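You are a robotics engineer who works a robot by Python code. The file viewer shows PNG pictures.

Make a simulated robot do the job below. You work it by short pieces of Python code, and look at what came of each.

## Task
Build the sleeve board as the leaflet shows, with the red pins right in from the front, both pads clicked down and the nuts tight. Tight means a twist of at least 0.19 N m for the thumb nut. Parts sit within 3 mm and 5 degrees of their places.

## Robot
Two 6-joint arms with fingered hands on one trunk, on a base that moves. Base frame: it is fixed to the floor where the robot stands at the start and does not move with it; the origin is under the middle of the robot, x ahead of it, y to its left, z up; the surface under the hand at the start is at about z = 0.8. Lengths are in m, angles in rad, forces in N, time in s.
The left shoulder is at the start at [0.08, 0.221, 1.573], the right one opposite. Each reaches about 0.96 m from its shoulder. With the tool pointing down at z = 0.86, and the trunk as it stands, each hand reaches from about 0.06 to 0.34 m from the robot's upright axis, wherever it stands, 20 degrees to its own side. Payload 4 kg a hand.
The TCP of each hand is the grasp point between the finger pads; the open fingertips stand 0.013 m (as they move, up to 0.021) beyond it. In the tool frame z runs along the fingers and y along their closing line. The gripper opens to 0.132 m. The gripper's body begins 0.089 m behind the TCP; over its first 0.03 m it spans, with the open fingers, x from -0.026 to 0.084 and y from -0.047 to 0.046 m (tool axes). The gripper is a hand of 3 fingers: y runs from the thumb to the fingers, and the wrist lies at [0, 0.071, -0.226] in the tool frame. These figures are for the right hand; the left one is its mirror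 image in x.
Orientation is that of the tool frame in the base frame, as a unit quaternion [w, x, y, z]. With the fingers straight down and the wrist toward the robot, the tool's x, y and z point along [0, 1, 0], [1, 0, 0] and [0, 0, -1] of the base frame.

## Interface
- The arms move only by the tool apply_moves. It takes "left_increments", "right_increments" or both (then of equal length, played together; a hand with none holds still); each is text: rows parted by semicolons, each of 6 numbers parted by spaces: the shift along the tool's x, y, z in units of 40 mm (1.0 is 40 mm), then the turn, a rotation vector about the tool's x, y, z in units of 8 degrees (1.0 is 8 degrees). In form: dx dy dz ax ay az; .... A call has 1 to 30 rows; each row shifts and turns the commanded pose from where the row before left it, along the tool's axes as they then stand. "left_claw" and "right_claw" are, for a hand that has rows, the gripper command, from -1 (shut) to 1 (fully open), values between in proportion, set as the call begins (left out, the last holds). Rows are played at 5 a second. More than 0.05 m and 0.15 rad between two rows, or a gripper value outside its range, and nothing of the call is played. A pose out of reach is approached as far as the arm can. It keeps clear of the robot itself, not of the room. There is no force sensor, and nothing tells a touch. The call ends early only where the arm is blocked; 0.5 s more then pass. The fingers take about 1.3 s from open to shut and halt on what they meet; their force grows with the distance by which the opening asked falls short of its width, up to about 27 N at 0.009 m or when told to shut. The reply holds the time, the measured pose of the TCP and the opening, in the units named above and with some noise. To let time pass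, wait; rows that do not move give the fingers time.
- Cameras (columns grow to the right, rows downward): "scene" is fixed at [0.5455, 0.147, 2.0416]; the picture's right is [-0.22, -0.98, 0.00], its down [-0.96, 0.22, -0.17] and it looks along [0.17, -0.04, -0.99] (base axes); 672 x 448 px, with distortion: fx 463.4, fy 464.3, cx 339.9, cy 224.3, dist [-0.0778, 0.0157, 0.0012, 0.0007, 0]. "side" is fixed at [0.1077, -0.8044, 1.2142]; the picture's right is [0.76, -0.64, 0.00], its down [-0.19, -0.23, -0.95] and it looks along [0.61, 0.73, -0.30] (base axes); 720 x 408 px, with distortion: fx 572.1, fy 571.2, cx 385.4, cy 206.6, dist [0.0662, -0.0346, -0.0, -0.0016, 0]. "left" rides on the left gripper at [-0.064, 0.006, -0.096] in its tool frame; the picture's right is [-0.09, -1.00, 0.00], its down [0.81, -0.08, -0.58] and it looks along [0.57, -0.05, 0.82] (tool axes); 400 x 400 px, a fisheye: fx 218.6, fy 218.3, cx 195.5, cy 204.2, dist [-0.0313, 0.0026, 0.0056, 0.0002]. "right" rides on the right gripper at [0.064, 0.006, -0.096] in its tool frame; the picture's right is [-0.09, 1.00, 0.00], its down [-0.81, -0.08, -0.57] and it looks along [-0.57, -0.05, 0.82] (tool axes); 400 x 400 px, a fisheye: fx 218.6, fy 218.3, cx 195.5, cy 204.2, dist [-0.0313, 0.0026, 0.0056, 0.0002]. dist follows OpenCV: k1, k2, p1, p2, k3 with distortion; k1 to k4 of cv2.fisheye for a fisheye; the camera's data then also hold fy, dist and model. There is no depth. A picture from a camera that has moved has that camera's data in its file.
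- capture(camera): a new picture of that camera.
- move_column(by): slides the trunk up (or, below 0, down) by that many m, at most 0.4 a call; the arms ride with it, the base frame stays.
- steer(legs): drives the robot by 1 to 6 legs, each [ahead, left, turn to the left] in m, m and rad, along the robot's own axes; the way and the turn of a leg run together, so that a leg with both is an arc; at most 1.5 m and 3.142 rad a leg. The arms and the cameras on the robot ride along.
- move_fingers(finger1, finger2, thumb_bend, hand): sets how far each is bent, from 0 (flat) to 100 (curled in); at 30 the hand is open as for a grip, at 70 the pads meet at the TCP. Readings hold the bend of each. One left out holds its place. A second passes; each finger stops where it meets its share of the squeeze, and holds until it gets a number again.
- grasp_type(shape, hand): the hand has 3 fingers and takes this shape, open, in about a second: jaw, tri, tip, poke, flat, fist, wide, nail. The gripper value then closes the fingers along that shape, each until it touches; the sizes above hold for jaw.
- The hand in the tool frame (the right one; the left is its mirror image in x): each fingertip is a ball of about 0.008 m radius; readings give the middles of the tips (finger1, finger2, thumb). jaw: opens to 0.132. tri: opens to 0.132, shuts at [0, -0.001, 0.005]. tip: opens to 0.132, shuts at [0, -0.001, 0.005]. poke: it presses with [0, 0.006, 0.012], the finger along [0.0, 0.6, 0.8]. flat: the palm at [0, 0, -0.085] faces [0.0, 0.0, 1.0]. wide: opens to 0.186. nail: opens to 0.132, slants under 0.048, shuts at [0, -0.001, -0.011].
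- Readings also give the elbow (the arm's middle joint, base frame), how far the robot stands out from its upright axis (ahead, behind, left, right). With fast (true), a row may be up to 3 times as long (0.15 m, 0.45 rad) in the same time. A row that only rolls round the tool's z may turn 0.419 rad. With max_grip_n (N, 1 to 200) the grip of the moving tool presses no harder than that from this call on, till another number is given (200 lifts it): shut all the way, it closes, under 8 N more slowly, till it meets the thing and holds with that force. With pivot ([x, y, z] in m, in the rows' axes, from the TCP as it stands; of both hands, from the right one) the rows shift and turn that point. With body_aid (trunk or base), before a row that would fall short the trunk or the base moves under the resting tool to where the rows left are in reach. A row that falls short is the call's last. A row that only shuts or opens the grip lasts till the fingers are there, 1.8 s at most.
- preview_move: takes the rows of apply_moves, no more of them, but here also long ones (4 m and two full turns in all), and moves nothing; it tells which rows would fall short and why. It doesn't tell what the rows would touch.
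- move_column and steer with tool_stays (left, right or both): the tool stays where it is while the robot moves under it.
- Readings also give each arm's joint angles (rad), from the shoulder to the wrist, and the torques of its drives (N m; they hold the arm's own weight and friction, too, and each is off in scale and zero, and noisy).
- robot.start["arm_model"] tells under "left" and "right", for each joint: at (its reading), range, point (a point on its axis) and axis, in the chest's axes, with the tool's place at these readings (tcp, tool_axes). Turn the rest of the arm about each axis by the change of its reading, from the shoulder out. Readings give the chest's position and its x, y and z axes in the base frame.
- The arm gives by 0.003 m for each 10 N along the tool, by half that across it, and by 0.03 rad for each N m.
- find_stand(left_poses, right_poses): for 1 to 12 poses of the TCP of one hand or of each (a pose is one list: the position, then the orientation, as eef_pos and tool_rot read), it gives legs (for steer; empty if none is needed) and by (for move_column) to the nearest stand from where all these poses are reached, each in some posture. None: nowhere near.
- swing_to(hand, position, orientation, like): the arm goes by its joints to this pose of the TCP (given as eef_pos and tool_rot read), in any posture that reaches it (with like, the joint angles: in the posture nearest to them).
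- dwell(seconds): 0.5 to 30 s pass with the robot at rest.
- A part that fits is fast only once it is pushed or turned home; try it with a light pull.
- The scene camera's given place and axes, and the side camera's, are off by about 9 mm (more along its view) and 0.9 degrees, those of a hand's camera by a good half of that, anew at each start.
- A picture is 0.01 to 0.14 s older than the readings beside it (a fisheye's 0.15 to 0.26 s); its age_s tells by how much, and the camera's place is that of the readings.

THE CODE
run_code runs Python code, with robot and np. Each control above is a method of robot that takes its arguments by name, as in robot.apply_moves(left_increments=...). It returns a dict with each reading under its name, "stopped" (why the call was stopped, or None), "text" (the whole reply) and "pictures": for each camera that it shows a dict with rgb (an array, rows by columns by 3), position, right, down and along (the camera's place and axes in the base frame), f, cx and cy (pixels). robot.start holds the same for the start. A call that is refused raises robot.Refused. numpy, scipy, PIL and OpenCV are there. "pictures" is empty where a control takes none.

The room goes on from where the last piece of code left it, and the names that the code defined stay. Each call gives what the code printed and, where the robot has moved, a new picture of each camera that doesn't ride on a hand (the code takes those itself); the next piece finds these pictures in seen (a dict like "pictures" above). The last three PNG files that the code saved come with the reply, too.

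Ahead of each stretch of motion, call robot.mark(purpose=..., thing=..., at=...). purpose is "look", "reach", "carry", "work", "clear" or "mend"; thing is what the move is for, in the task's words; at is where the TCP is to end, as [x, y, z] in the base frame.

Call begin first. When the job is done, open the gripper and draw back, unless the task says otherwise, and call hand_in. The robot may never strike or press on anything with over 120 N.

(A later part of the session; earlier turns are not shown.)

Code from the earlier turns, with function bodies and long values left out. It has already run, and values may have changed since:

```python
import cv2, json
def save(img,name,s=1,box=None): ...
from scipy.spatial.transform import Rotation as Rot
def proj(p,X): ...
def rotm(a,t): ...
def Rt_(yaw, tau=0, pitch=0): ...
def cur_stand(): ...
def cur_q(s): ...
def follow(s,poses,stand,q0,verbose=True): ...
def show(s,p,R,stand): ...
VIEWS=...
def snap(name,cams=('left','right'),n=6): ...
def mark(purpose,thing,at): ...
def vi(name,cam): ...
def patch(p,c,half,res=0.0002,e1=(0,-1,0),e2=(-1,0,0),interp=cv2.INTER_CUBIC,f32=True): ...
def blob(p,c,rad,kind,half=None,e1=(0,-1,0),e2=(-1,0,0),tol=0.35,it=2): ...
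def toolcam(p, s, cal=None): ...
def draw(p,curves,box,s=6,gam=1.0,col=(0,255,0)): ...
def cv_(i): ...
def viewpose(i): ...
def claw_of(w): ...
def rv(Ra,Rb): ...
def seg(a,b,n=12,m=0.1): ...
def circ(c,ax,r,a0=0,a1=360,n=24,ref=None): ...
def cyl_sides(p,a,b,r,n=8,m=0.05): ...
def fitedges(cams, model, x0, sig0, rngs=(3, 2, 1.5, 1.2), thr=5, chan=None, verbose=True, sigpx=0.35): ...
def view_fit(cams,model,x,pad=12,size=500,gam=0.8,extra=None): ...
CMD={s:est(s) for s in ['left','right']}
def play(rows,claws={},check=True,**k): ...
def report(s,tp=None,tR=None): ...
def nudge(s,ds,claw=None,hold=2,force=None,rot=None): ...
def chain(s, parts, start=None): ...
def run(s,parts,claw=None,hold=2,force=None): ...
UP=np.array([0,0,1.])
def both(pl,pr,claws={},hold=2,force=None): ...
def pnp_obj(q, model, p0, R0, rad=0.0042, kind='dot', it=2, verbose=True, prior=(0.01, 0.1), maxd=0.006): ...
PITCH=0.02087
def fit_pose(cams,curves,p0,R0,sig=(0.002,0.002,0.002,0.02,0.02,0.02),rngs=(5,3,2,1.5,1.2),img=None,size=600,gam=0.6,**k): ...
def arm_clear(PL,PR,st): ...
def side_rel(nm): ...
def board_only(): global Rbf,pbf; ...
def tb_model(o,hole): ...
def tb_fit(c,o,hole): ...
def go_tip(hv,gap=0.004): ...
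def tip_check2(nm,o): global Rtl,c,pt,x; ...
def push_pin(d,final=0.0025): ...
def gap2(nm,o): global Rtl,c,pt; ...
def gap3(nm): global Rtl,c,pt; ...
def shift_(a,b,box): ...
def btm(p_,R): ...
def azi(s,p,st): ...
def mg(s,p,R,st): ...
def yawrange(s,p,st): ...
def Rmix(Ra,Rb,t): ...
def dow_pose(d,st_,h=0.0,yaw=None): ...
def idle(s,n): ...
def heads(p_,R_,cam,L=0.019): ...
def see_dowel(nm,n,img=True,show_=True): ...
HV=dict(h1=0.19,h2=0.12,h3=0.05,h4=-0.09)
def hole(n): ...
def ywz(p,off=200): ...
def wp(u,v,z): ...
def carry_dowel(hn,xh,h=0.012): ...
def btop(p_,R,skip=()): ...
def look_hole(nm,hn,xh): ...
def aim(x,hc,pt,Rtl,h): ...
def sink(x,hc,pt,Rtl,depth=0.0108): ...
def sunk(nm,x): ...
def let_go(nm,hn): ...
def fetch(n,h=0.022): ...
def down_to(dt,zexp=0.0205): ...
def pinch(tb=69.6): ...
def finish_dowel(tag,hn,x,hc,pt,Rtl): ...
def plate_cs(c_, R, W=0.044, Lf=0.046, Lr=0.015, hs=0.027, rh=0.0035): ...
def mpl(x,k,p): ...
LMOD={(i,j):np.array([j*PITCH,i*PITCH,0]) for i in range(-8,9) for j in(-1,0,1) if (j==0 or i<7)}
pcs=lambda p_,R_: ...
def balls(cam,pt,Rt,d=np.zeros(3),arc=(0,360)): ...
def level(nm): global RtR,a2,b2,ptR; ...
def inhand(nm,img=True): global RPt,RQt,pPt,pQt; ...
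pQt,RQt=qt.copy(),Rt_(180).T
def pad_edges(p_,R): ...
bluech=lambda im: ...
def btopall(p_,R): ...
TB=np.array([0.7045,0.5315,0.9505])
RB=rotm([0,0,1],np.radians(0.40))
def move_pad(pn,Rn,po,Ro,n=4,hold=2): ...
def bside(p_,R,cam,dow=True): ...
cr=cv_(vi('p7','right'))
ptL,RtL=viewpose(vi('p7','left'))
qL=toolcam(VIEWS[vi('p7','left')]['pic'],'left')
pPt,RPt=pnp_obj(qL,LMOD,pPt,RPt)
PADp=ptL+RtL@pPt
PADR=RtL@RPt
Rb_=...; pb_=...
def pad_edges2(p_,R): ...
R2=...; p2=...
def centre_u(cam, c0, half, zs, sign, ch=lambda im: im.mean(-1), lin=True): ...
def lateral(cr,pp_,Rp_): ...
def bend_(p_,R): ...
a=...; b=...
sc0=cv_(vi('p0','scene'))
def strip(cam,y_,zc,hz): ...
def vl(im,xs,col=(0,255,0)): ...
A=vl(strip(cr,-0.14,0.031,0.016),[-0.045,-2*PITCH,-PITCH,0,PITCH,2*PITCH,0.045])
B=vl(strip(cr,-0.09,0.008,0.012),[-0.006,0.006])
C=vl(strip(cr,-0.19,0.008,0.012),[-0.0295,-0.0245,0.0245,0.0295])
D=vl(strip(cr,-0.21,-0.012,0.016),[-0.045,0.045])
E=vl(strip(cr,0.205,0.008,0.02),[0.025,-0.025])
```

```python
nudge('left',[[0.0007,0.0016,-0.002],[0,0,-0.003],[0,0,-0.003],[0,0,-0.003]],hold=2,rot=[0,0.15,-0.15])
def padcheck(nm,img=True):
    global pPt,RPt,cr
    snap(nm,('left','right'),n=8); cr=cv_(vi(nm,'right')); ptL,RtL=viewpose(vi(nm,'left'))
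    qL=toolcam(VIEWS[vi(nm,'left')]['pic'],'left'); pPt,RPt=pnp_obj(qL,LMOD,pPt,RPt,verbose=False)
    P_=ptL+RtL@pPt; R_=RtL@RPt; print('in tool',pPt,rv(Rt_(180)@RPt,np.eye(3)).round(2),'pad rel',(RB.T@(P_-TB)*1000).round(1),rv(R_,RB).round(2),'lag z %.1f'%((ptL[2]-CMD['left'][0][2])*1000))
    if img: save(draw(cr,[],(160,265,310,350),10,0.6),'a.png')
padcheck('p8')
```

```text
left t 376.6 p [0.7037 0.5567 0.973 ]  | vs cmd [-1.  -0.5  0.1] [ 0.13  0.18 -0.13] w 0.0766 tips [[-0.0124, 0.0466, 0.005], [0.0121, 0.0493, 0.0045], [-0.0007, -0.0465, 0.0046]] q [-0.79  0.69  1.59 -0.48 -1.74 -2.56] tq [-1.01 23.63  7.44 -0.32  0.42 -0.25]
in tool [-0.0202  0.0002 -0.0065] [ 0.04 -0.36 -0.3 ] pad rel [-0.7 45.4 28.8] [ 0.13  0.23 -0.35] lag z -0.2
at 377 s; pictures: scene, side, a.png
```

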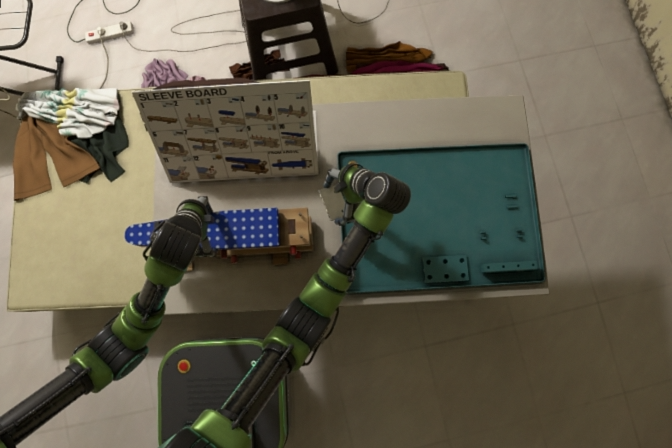

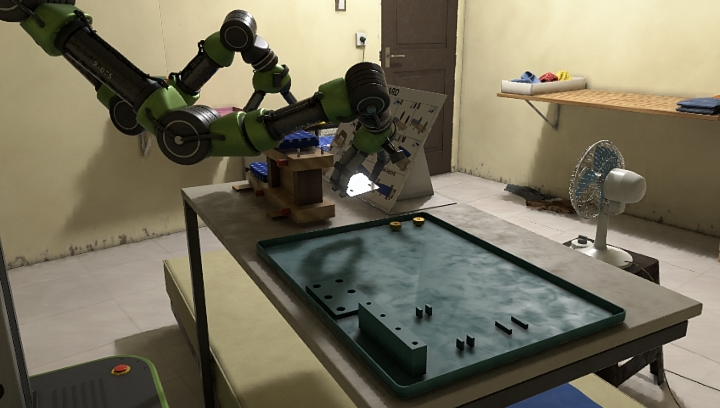

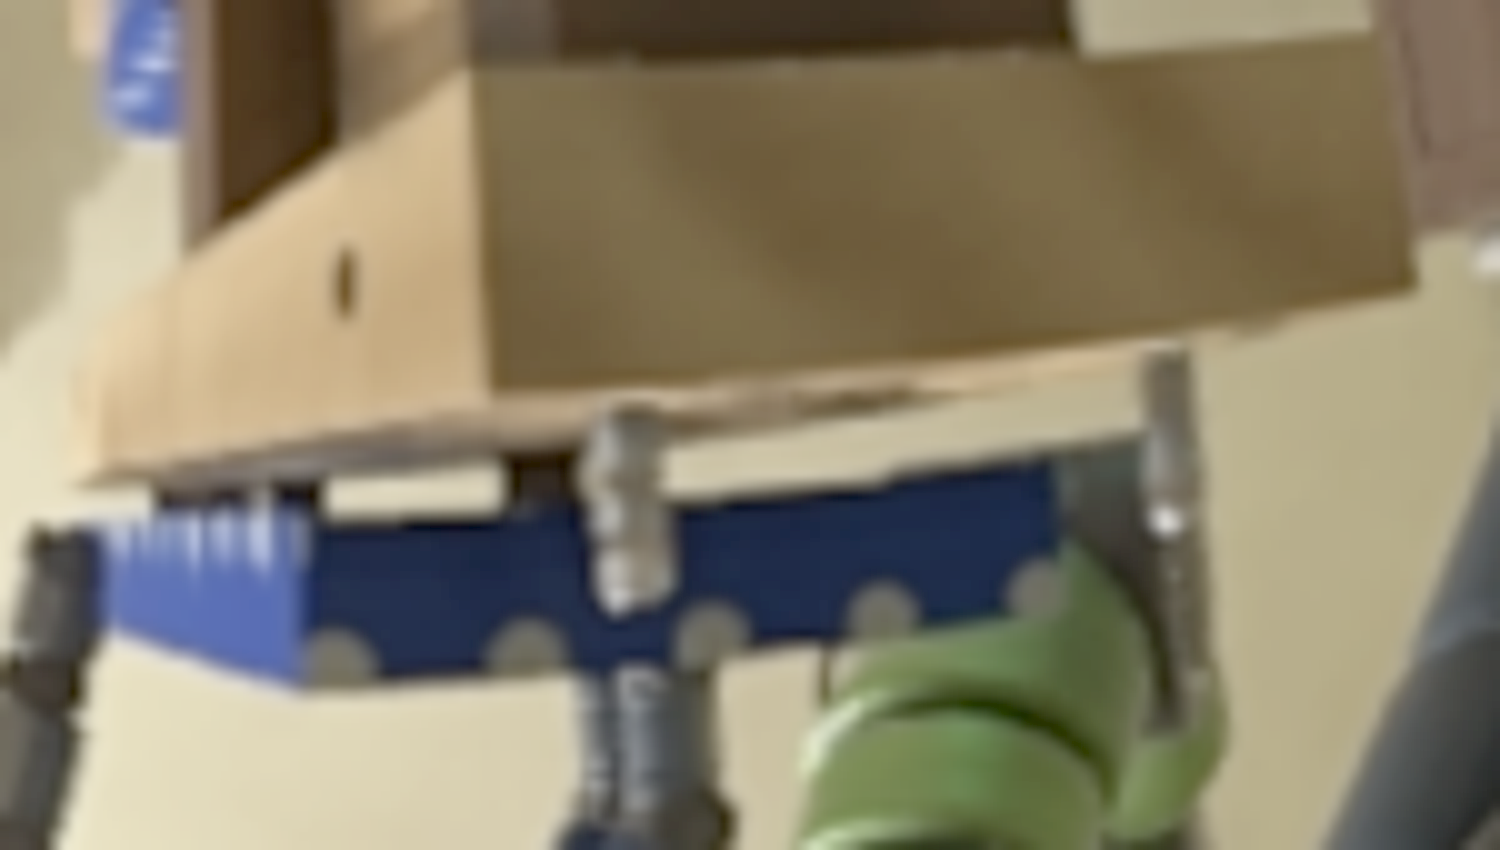

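```python
mark('work','long pad',CMD['left'][0]-UP*0.009)
nudge('left',[[0,0,-0.003]]*3,hold=2)
padcheck('p9')
```

```text
left t 377.8 p [0.7039 0.557  0.9655]  | vs cmd [-0.7 -0.1  1.6] [ 0.13  0.06 -0.13] w 0.0765 tips [[-0.0124, 0.0466, 0.005], [0.0121, 0.0493, 0.0045], [-0.0007, -0.0465, 0.0046]] q [-0.79  0.68  1.59 -0.48 -1.73 -2.55] tq [-0.4  22.25  5.38 -0.07  0.26 -0.09]
in tool [-0.0202  0.0002 -0.0067] [-0.05 -0.43 -0.32] pad rel [-1.  45.5 21.9] [ 0.1   0.01 -0.36] lag z 1.8
at 378 s; pictures: scene, side, a.png
```

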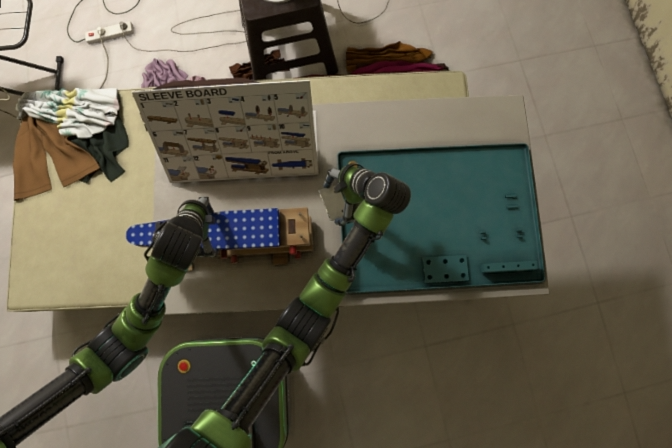

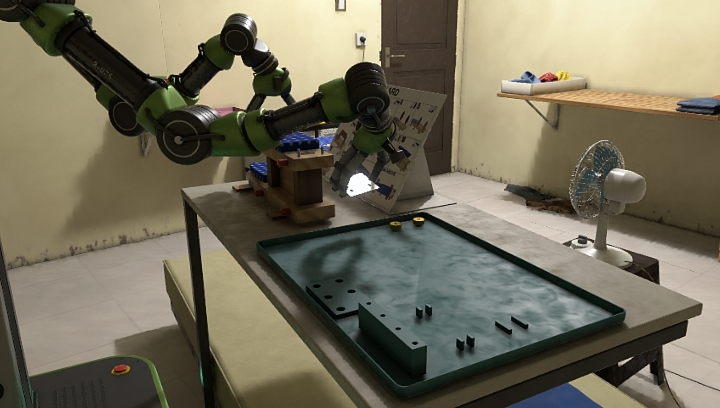

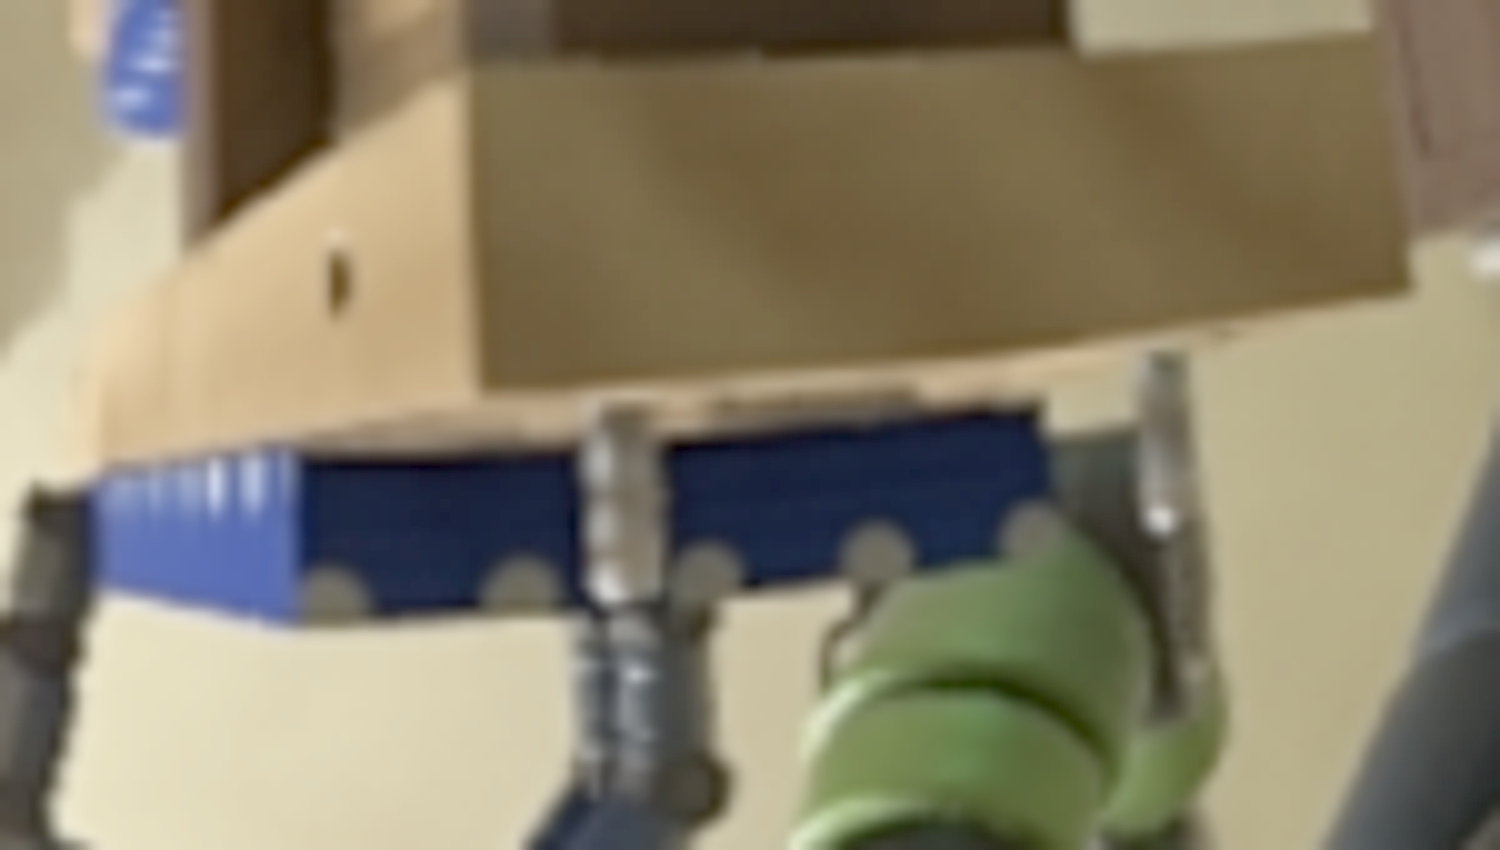

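```python
def gaps(cr,show_=False):
    f=lambda a,b,z=0:TB+RB@np.array([a,b,z]); T=-0.025
    mb=lambda x,k,p:[c_+np.array([x[0],0,x[1]]) for c_ in[seg(f(-0.04,-0.21,T),f(0.04,-0.21,T),20,0.05),seg(f(0.045,-0.21,T),f(0.045,-0.21,0),8,0.1),seg(f(-0.02,-0.21,0),f(0.044,-0.21,0),12,0.05)]]
    xb=fitedges([cr],mb,[-0.002,0.0005],[0.003,0.003],rngs=(3,2,1.5,1.2),thr=2,verbose=False)
    def mp(x,k,p):
        g=lambda a,b,z=0:f(a+x[0],b,z+x[1]+x[2]*(b+0.14))
        return [seg(g(0.026,-0.14,0.02),g(0.036,-0.14,0.02),6,0),seg(g(0.045,-0.135,0.02),g(0.045,-0.01,0.02),16,0),seg(g(0.045,-0.14,0.004),g(0.045,-0.14,0.012),6,0)]
    xp=fitedges([cr],mp,[-0.002,0.002,0],[0.003,0.003,0.03],rngs=(3,2,1.5,1.2),thr=2,verbose=False)
    print('pad top at right end %.2f mm, at mortise1 %.2f mm (above nominal)'%((xp[1]-xb[1])*1000,(xp[1]+xp[2]*0.13-xb[1])*1000),'board',xb)
    save(draw(cr,mb(xb,0,cr)+mp(xp,0,cr) if show_ else [],(160,265,310,350),10,0.6),'a.png')
gaps(cr)
nudge('left',[[0,0,-0.002]]*3,hold=2)
padcheck('p10',False); gaps(cr,True)
```

```text
pad top at right end 1.06 mm, at mortise1 1.30 mm (above nominal) board [-0.0016  0.    ]
left t 378.9 p [0.7055 0.5561 0.9644]  | vs cmd [ 0.8 -1.   6.5] [ 0.09 -0.03 -0.27] w 0.076 tips [[-0.0124, 0.0466, 0.005], [0.0121, 0.0493, 0.0045], [-0.0007, -0.0465, 0.0046]] q [-0.79  0.68  1.58 -0.48 -1.72 -2.55] tq [ 0.54 15.38  2.31  0.01 -0.03 -0.24]
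in tool [-0.0202  0.0003 -0.0074] [-0.09 -0.34 -0.3 ] pad rel [ 1.1 44.9 21. ] [-0.02  0.09 -0.46] lag z 6.1
pad top at right end -0.08 mm, at mortise1 -0.35 mm (above nominal) board [-0.001   0.0013]
at 379 s; pictures: scene, side, a.png
```

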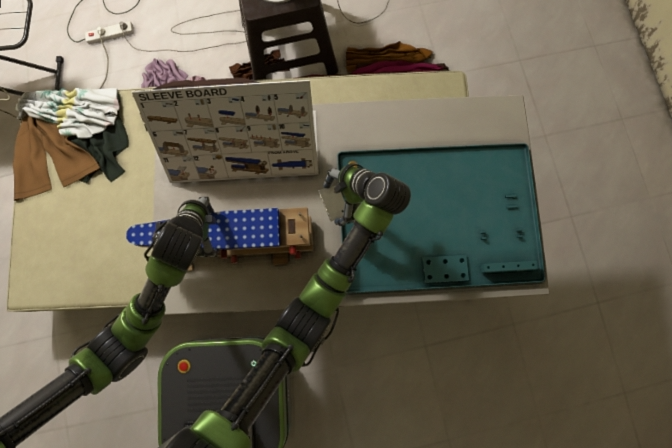

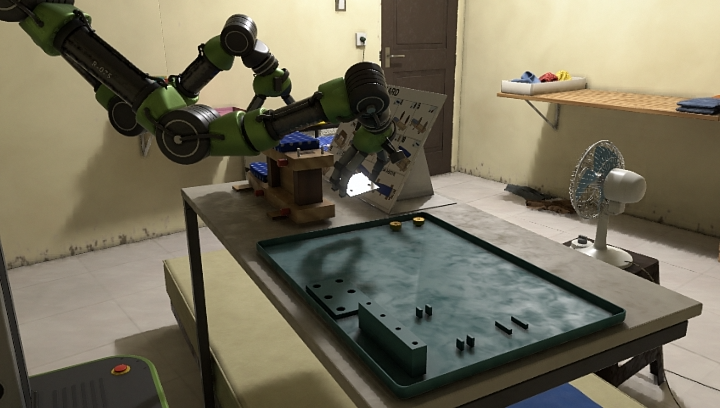

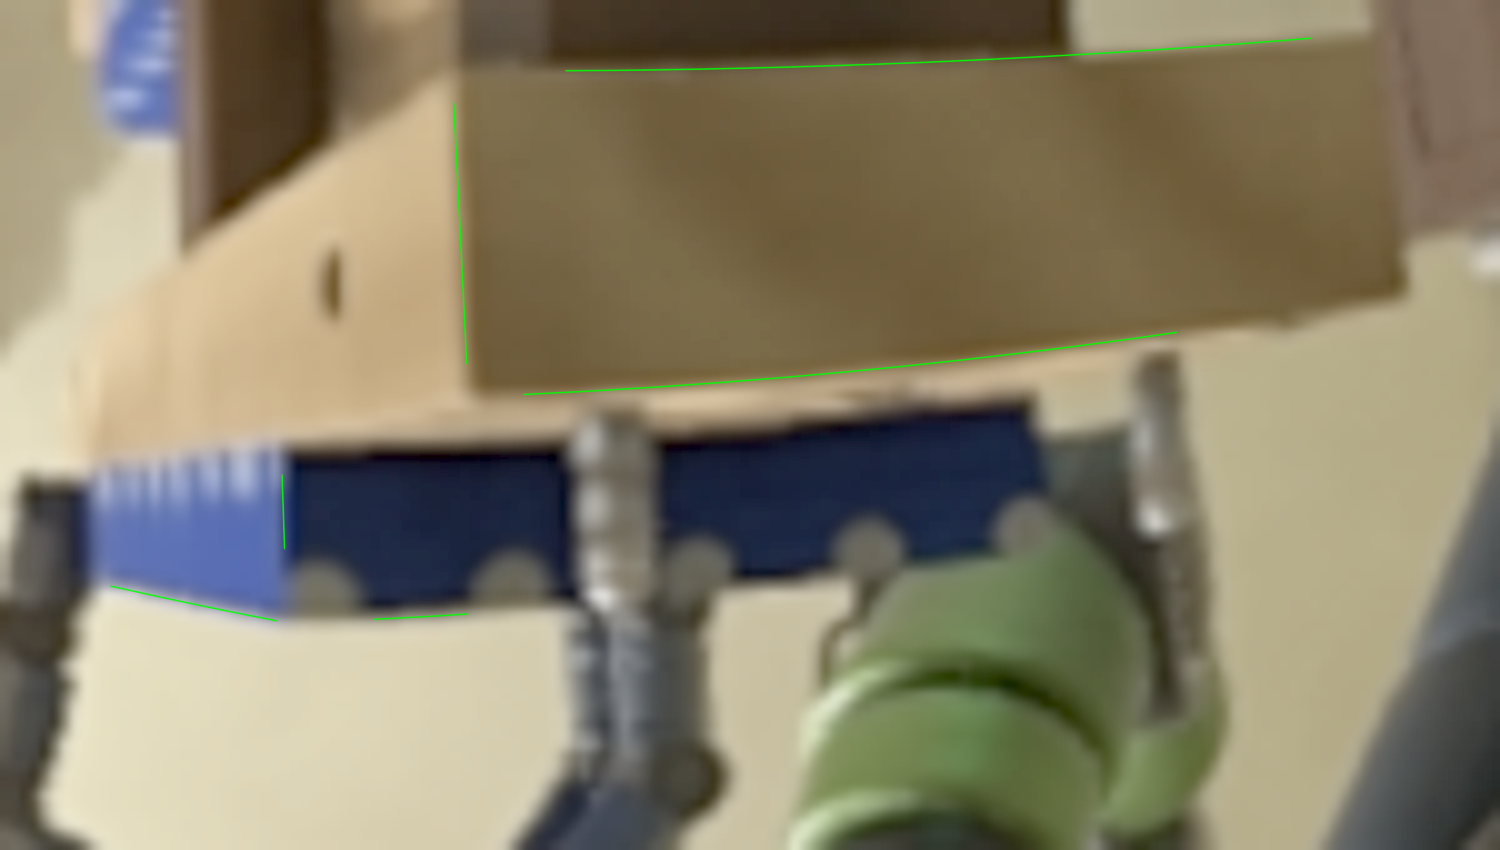

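```python
nudge('left',[[0,0,-0.002]]*2,hold=1)
padcheck('p11',False); gaps(cr)
z0=0.9640
dz=z0+0.0028-CMD['left'][0][2]; print(dz)
nudge('left',[[0,0,dz*0.4],[0,0,dz*0.35],[0,0,dz*0.15],[0,0,dz*0.1]],hold=2)
padcheck('p12',False); gaps(cr,True)
```

```text
left t 380.1 p [0.7048 0.5561 0.9634]  | vs cmd [ 0.1 -1.1  9.4] [-0.17 -0.16 -0.19] w 0.0753 tips [[-0.0129, 0.0471, 0.0042], [0.0121, 0.0493, 0.0045], [-0.0005, -0.0472, 0.0026]] q [-0.79  0.68  1.58 -0.48 -1.71 -2.55] tq [-0.25 11.33  1.28  0.34 -0.19  0.01]
in tool [-0.0202  0.0001 -0.0084] [ 0.03 -0.19 -0.32] pad rel [ 0.1 44.4 20.8] [-0.1   0.01 -0.49] lag z 9.0
pad top at right end -0.13 mm, at mortise1 -0.39 mm (above nominal) board [-0.0011  0.0016]
0.012871726063963806
left t 381.7 p [0.7041 0.5565 0.9654]  | vs cmd [-0.6 -0.6 -1.4] [ 0.29  0.13 -0.21] w 0.077 tips [[-0.0119, 0.0458, 0.0056], [0.0121, 0.0493, 0.0045], [-0.0004, -0.0468, 0.0034]] q [-0.79  0.68  1.59 -0.48 -1.73 -2.55] tq [-0.33 27.24  8.14 -0.6   0.69 -0.37]
in tool [-0.0201 -0.0001 -0.0064] [-0.13 -0.33 -0.32] pad rel [-1.  45.2 21.1] [ 0.03  0.23 -0.35] lag z -1.6
pad top at right end -0.20 mm, at mortise1 -0.13 mm (above nominal) board [-0.0005  0.0011]
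at 382 s; pictures: scene, side, a.png
```

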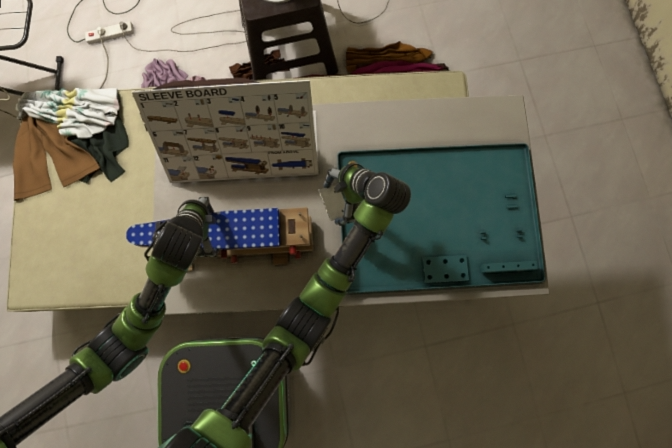

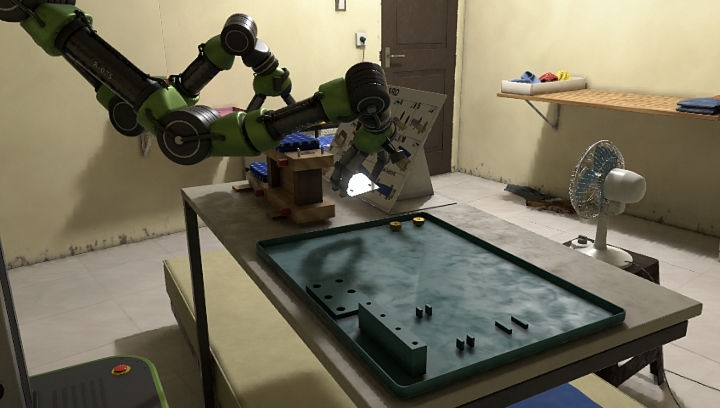

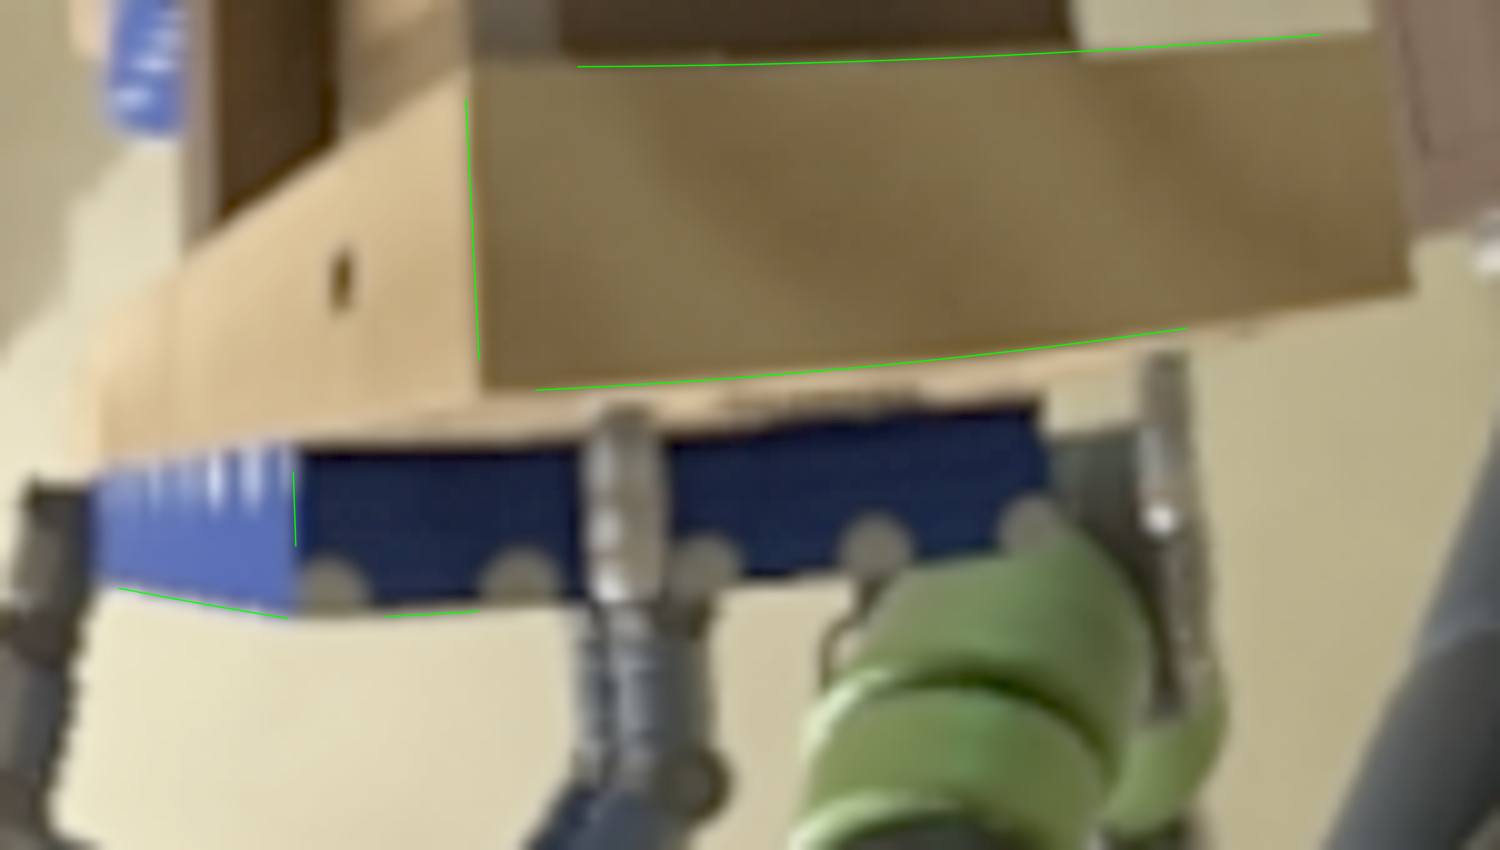

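```python
nudge('left',[[0,0,0.0016]],hold=2)
padcheck('p13',False); gaps(cr,True)
```

```text
left t 382.4 p [0.7036 0.5562 0.9666]  | vs cmd [-1.1 -0.9 -1.8] [ 0.29  0.12 -0.17] w 0.077 tips [[-0.0123, 0.0466, 0.0051], [0.0121, 0.0493, 0.0045], [-0.0004, -0.0468, 0.0034]] q [-0.79  0.68  1.59 -0.48 -1.73 -2.55] tq [ 0.05 27.6   9.31 -0.58  0.65 -0.25]
in tool [-0.02    0.0003 -0.0066] [ 0.2  -0.43 -0.26] pad rel [-1.5 44.5 22.4] [ 0.35  0.11 -0.21] lag z -2.1
pad top at right end 0.17 mm, at mortise1 0.73 mm (above nominal) board [-0.0005  0.001 ]
at 382 s; pictures: scene, side, a.png
```

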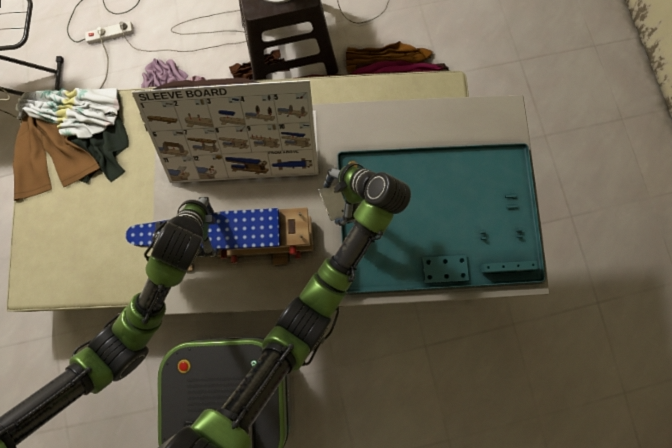

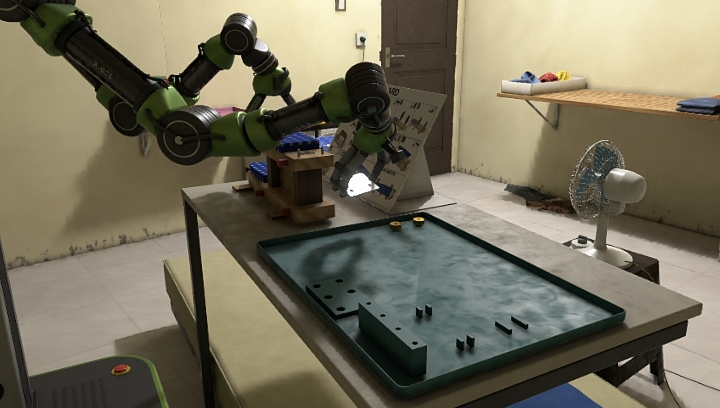

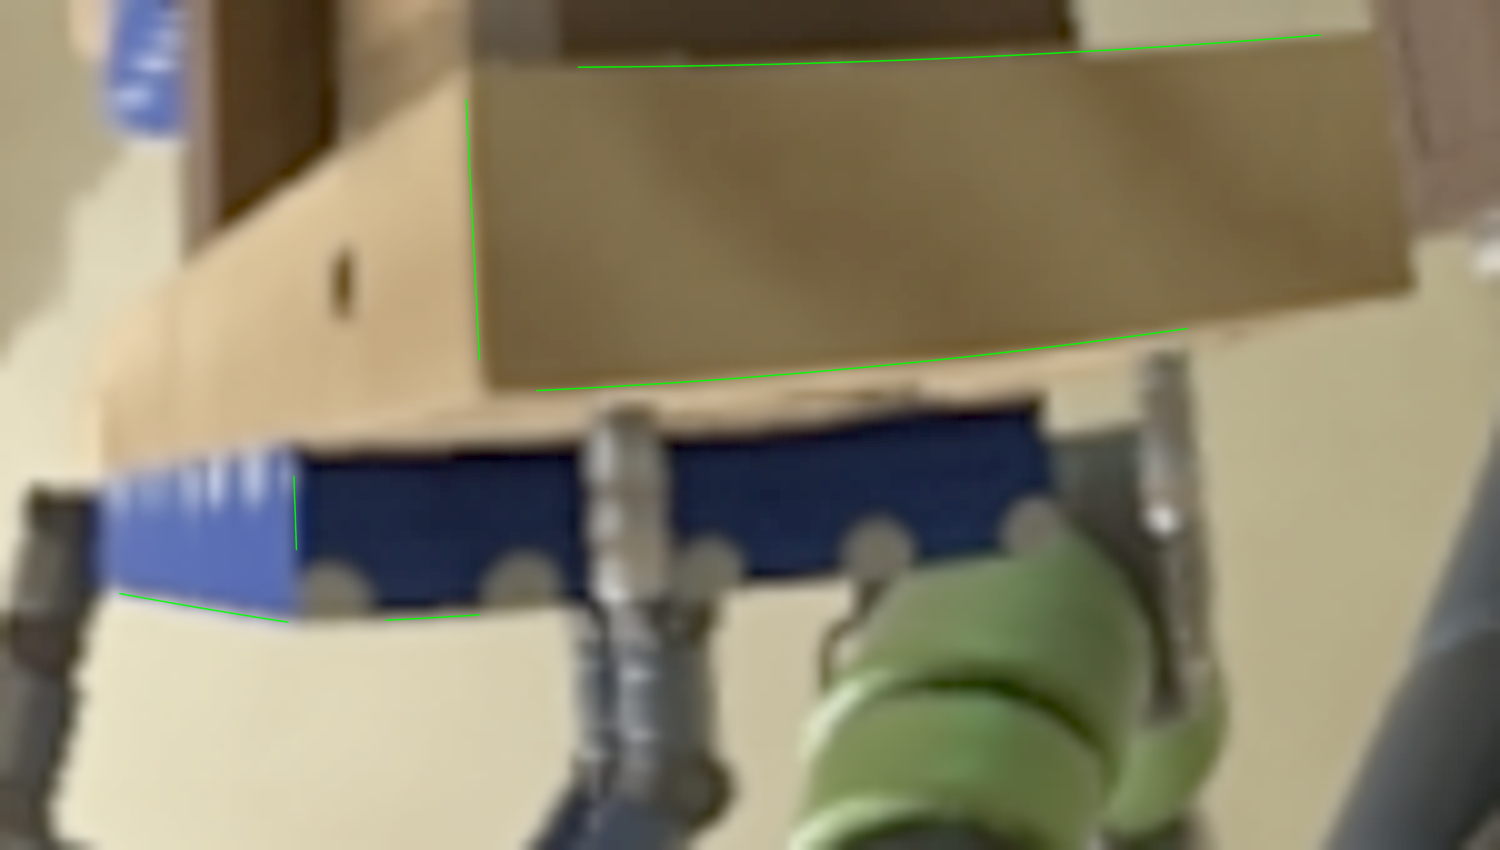

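```python
f=lambda a,b,z=0:TB+RB@np.array([a,b,z])
def edge_dz(cr,a,b,z0=0.001):
    m=lambda x,k,p:[seg(a+[-0.001,0,x[0]],b+[-0.001,0,x[0]],12,0)]
    return fitedges([cr],m,[z0],[0.004],rngs=(2,1.5,1.2),thr=1.5,verbose=False)[0]*1000
for nm in('p9','p10','p11','p12','p13'):
    c=cv_(vi(nm,'right'))
    print(nm,'board bottom: right %.2f, mid %.2f, m1 %.2f | seam m1 %.2f | pad top: right %.2f, m1 %.2f'%(edge_dz(c,f(0.045,-0.205,-0.025),f(0.045,-0.185,-0.025)),edge_dz(c,f(0.045,-0.13,-0.025),f(0.045,-0.08,-0.025)),edge_dz(c,f(0.045,-0.06,-0.025),f(0.045,-0.01,-0.025)),edge_dz(c,f(0.045,-0.06,0),f(0.045,-0.01,0)),edge_dz(c,f(0.045,-0.135,0.02),f(0.045,-0.09,0.02)),edge_dz(c,f(0.045,-0.06,0.02),f(0.045,-0.01,0.02))))
save(np.hstack([draw(cv_(vi(nm,'right')),[],(160,280,200,335),12,0.8) for nm in('p9','p12','p13')]),'a.png')
```

```text
p9 board bottom: right 0.47, mid 0.05, m1 0.68 | seam m1 0.08 | pad top: right 0.54, m1 0.75
p10 board bottom: right 1.26, mid 0.52, m1 0.42 | seam m1 1.46 | pad top: right 0.92, m1 0.80
p11 board bottom: right 1.51, mid 0.72, m1 1.08 | seam m1 1.92 | pad top: right 1.06, m1 0.94
p12 board bottom: right 0.64, mid -0.15, m1 -0.31 | seam m1 1.49 | pad top: right 0.74, m1 0.77
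p13 board bottom: right 0.79, mid 0.49, m1 0.90 | seam m1 2.50 | pad top: right 1.11, m1 1.49
at 382 s; pictures: a.png
```

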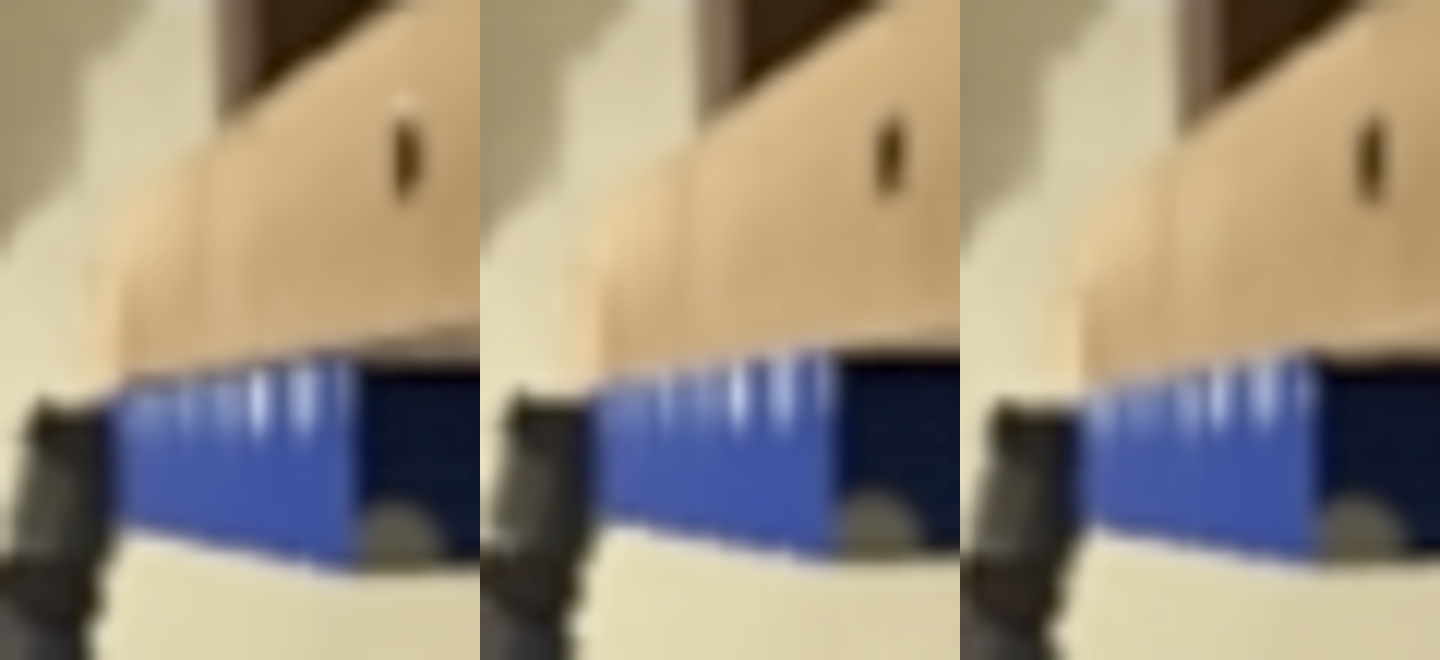

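```python
st=cur_stand()
mark('clear','long pad',np.array([0.66,0.70,1.05]))
nudge('left',[[0,0,-0.0022],[0,0,-0.0022]],hold=0)
play({'left':np.zeros((3,6))},{'left':claw_of(0.108)}); report('left')
pL,RL=CMD['left']
parkL=(np.array([0.67,0.72,1.04]),Rt_(186))
partsL=[([(pL+UP*0.035,RL),(pL+np.array([-0.008,0.06,0.068]),Rt_(183)),parkL],dict(n=10,ease=2))]
studm=TB+RB@np.array([0,-0.1915,0]); Rq=RB@RQt.T
pre=(studm+np.array([0,-0.058,0.042])-Rt_(181)@pQt,Rt_(181))
pR,RR=CMD['right']
partsR=[([(np.array([0.755,0.258,0.955]),Rmix(RR,pre[1],0.45)),(np.array([0.722,0.272,0.99]),Rmix(RR,pre[1],0.85)),pre],dict(n=10,ease=2))]
_,PPL=chain('left',partsL); _,PPR=chain('right',partsR)
print(pre[0],follow('left',PPL,st,cur_q('left'),verbose=False),follow('right',PPR,st,cur_q('right'),verbose=False),arm_clear(PPL,PPR,st).round(2))
print(np.array([p+R@np.array([-0.029,0.043,0.006]) for p,R in PPR]).round(3).T)
show('right',studm+UP*0.004-Rt_(181)@pQt,Rt_(181),st); show('right',studm+UP*0.028-Rt_(181)@pQt,Rt_(181),st)
```

```text
left t 383.2 p [0.7043 0.5567 0.9657]  | vs cmd [-0.3 -0.4  1.7] [ 0.2   0.11 -0.22] w 0.0768 tips [[-0.0123, 0.0466, 0.0051], [0.0121, 0.0493, 0.0045], [-0.0004, -0.0468, 0.0034]] q [-0.79  0.68  1.58 -0.48 -1.72 -2.55] tq [ 0.29 24.47  7.57 -0.05  0.64 -0.15]
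left t 384.7 p [0.7048 0.5564 0.9635]  | vs cmd [ 0.2 -0.7 -0.5] [ 0.19  0.23 -0.23] w 0.1069 tips [[-0.0119, 0.0624, 0.0047], [0.0121, 0.0618, 0.0044], [0.0, -0.063, 0.0033]] q [-0.79  0.68  1.58 -0.48 -1.72 -2.55] tq [-0.56 22.77  7.21 -0.22  0.47 -0.23]
[0.7072 0.296  0.9944] (array([-0.5867,  0.5789,  2.082 , -0.4761, -2.0417, -2.8046]), np.float64(-0.034527751012420005), np.float64(0.0757078245168854)) (array([ 0.4965,  0.5127,  2.0031,  0.336 , -1.872 ,  2.8352]), np.float64(0.13508991456692598), np.float64(0.10154646885221652)) [0.17 0.17 0.17 0.19 0.2  0.21 0.22 0.23 0.24 0.24]
[[0.721 0.719 0.715 0.71  0.704 0.695 0.685 0.675 0.667 0.664]
 [0.27  0.272 0.275 0.277 0.28  0.285 0.292 0.302 0.317 0.324]
 [0.914 0.925 0.939 0.951 0.962 0.974 0.982 0.987 0.988 0.988]]
right [0.7072 0.354  0.9564] [ 0.38  0.39  2.07  0.25 -1.8   2.89] m 0.11 B m -0.02 elb [0.41 0.44 0.94]
right [0.7072 0.354  0.9804] [ 0.38  0.44  2.08  0.26 -1.86  2.91] m 0.09 B m -0.02 elb [0.42 0.44 0.95]
at 385 s; pictures: scene, side
```

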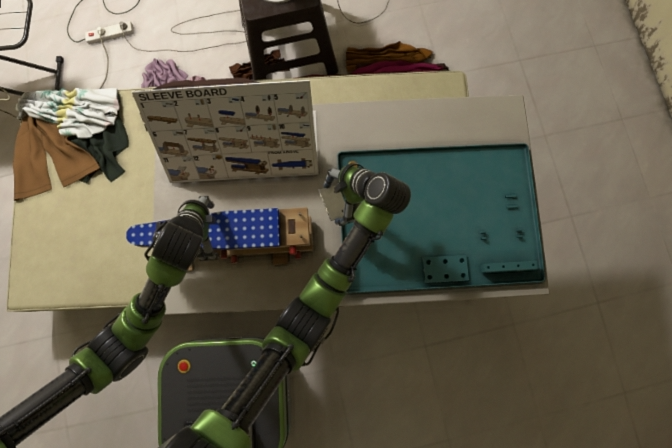

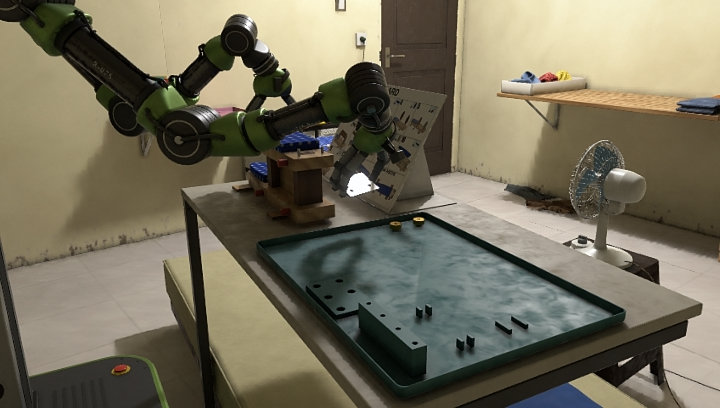

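```python
parkL=(np.array([0.705,0.68,1.03]),Rt_(184))
partsL=[([(pL+UP*0.035,RL),(pL+np.array([0,0.05,0.062]),Rt_(182)),parkL],dict(n=10,ease=2))]
_,PPL=chain('left',partsL); print(follow('left',PPL,st,cur_q('left'),verbose=False),arm_clear(PPL,PPR,st).round(2))
mark('carry','plate',studm+np.array([0,0.013,0.006]))
both(partsL,partsR,hold=2)
snap('q1',('left','right'),n=12); cr=cv_(vi('q1','right')); cl=cv_(vi('q1','left'))
qR=toolcam(VIEWS[vi('q1','right')]['pic'],'right')
pQt,RQt=fit_pose([qR],pcs,np.array([0.0131,0.0016,0.0016]),RQt,sig=(0.002,0.002,0.001,0.02,0.02,0.02)); print('plate in tool',pQt,rv(Rt_(180)@RQt,np.eye(3)))
PADp=TB+RB@np.array([0,0.045,0.02]); a,b=pnp_obj(cr,LMOD,PADp,RB); print('pad by right',a,rv(b,np.eye(3)))
a2,b2=pnp_obj(cl,LMOD,PADp,RB); print('pad by left',a2,rv(b2,np.eye(3)))
save(np.hstack([draw(cl,[],(0,0,400,400),2,0.8),draw(cr,[],(0,0,400,400),2,0.8)]),'a.png')
```

```text
(array([-0.6117,  0.6389,  1.9024, -0.446 , -1.9322, -2.7513]), np.float64(0.07488379684983903), np.float64(0.05437157136510962)) [0.17 0.17 0.17 0.18 0.19 0.2  0.21 0.22 0.23 0.23]
left t 387.5 p [0.7042 0.6799 1.0295] err mm [-0.8 -0.1 -0.5] deg [ 0.23 -0.1  -0.17] | vs cmd [-0.8 -0.1 -0.5] [ 0.23 -0.1  -0.17] w 0.1069 tips [[-0.0119, 0.0624, 0.0047], [0.0121, 0.0618, 0.0044], [0.0, -0.063, 0.0033]] q [-0.62  0.64  1.92 -0.46 -1.94 -2.76] tq [-0.56 20.27  4.89 -0.05  0.57 -0.15]
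right t 387.5 p [0.7091 0.2957 0.9946] err mm [ 1.8 -0.4  0.2] deg [ 0.01 -0.   -0.19] | vs cmd [ 1.8 -0.4  0.2] [ 0.01 -0.   -0.19] w 0.0787 tips [[0.0121, 0.0508, 0.005], [-0.012, 0.0488, 0.0046], [0.0, -0.0483, 0.0039]] q [ 0.5   0.52  2.01  0.34 -1.88  2.84] tq [-0.26 20.13  4.17  0.55  0.51 -0.05]
fit [-0.0002  0.0002 -0.0005  0.0021 -0.0066 -0.0005] sd*1e3 [0.09 0.07 0.13 2.97 4.22 2.07] n 66 / 72 med 0.20
plate in tool [0.0129 0.0018 0.0021] [ 0.7984 -0.5147 -0.7155]
pnp n 28 med px 0.04 sd [0.06 0.33 0.12 0.84 1.92 0.5 ]
pad by right [0.7034 0.5784 0.9712] [-0.0757 -0.012   0.0948]
pnp n 47 med px 0.06 sd [0.02 0.05 0.07 0.53 1.74 0.2 ]
pad by left [0.7027 0.5764 0.9708] [ 0.0723  0.1116 -0.0032]
at 387 s; pictures: scene, side, a.png
```

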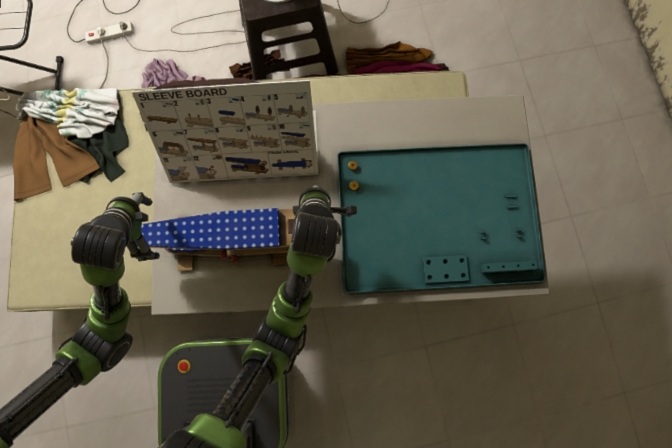

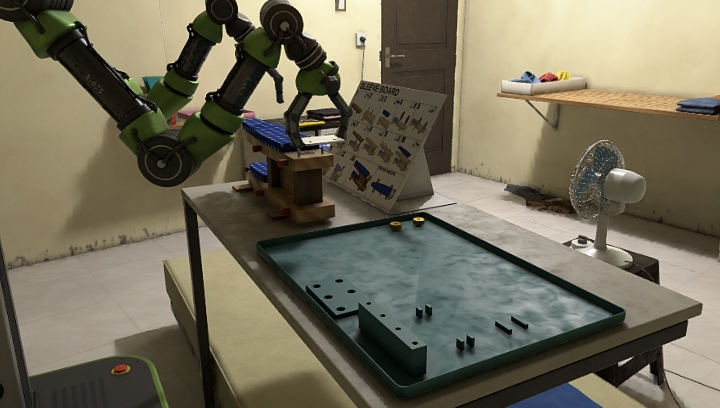

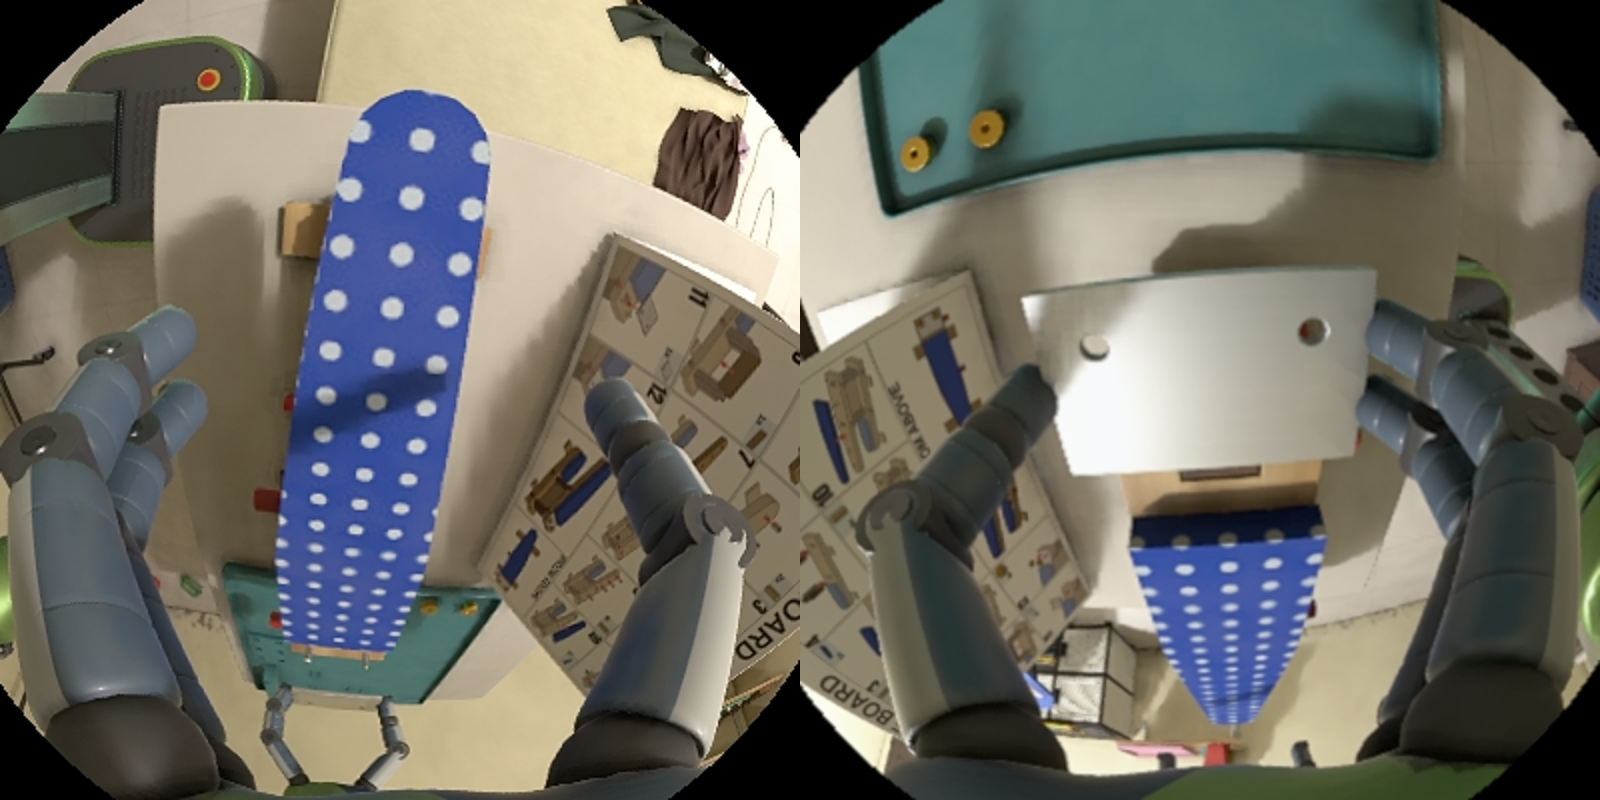

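```python
def bendm(p_,R):
    f=lambda a,b,z=0:p_+R@np.array([a,b,z]); A,B=0.0177,0.00855
    q=[f(-A,-0.17-B),f(-A,-0.17+B),f(A,-0.17+B),f(A,-0.17-B)]; cs=[seg(q[j],q[(j+1)%4],10,0.12) for j in range(4)]
    q=[f(-A,-B),f(-A,B),f(A,B),f(A,-B)]; cs+=[seg(q[j],q[(j+1)%4],6,0.12) for j in range(4)]
    cs+=[circ(f(0,-0.09),R[:,2],0.0065,0,345,16),seg(f(-0.045,-0.205),f(-0.045,-0.05),20,0),seg(f(0.045,-0.205),f(0.045,-0.05),20,0),seg(f(-0.04,-0.21),f(0.04,-0.21),14,0)]
    return cs
cams=[];poses=[]
for nm,p0 in(('v93',[0.7025,0.531,0.9505]),('v94',[0.7025,0.531,0.9505]),('v96',[0.704,0.531,0.9505]),('v101',[0.704,0.531,0.9505])):
    c=cv_(vi(nm,'right')); a,b=fit_pose([c],bendm,np.array(p0),rotm([0,0,1],0.013),sig=(0.003,0.003,0.002,0.01,0.01,0.02),rngs=(4,3,2,1.5,1.2),thr=2); cams.append(c); poses.append((a,b))
def mst(x,k,p):
    a,b=poses[k]; f=lambda u_,v_,z=0:a+b@np.array([u_,v_,z]); cs=[]
    for s_ in(-1,1):
        cs+=cyl_sides(p,f(x[0]+s_*x[1],x[2],0.002),f(x[0]+s_*x[1],x[2],0.015),x[3],8)
        cs+=[circ(f(x[0]+s_*x[1],x[2],x[4]),UP,x[3]*0.8,130,230,5,ref=p['position']-f(0,x[2]))]
    return cs
xs=fitedges(cams,mst,[0,0.027,-0.191,0.0027,0.018],[0.001,0.001,0.003,0.0005,0.002],thr=2,rngs=(4,3,2,1.5,1.2))
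save(np.vstack([view_fit(cams[:2],lambda x,k,p:mst(x,k,p),xs,size=700,gam=0.8),view_fit(cams[2:],lambda x,k,p:mst(x,k+2,p),xs,size=700,gam=0.8)]),'a.png')
```

```text
fit [ 0.0021  0.0003  0.0002 -0.0011 -0.003   0.0022] sd*1e3 [0.9  0.13 0.23 1.58 1.7  6.25] n 123 / 134 med 0.10
fit [ 0.0005 -0.0003  0.0008 -0.0001 -0.0042  0.0042] sd*1e3 [0.77 0.1  0.19 1.24 1.5  4.93] n 126 / 134 med 0.12
fit [-0.0006  0.0015 -0.0005 -0.0053 -0.0016  0.0138] sd*1e3 [0.35 0.07 0.13 0.99 1.19 2.82] n 122 / 134 med 0.20
fit [-0.0001  0.0011  0.001   0.0004 -0.0025  0.0144] sd*1e3 [1.11 0.17 0.28 1.44 1.69 6.03] n 133 / 134 med 0.15
fit [-0.0013  0.0267 -0.1912  0.      0.0176] sd*1e3 [0.18 0.1  0.07 0.03 0.09] n 167 / 168 med 0.24
at 387 s; pictures: a.png
```

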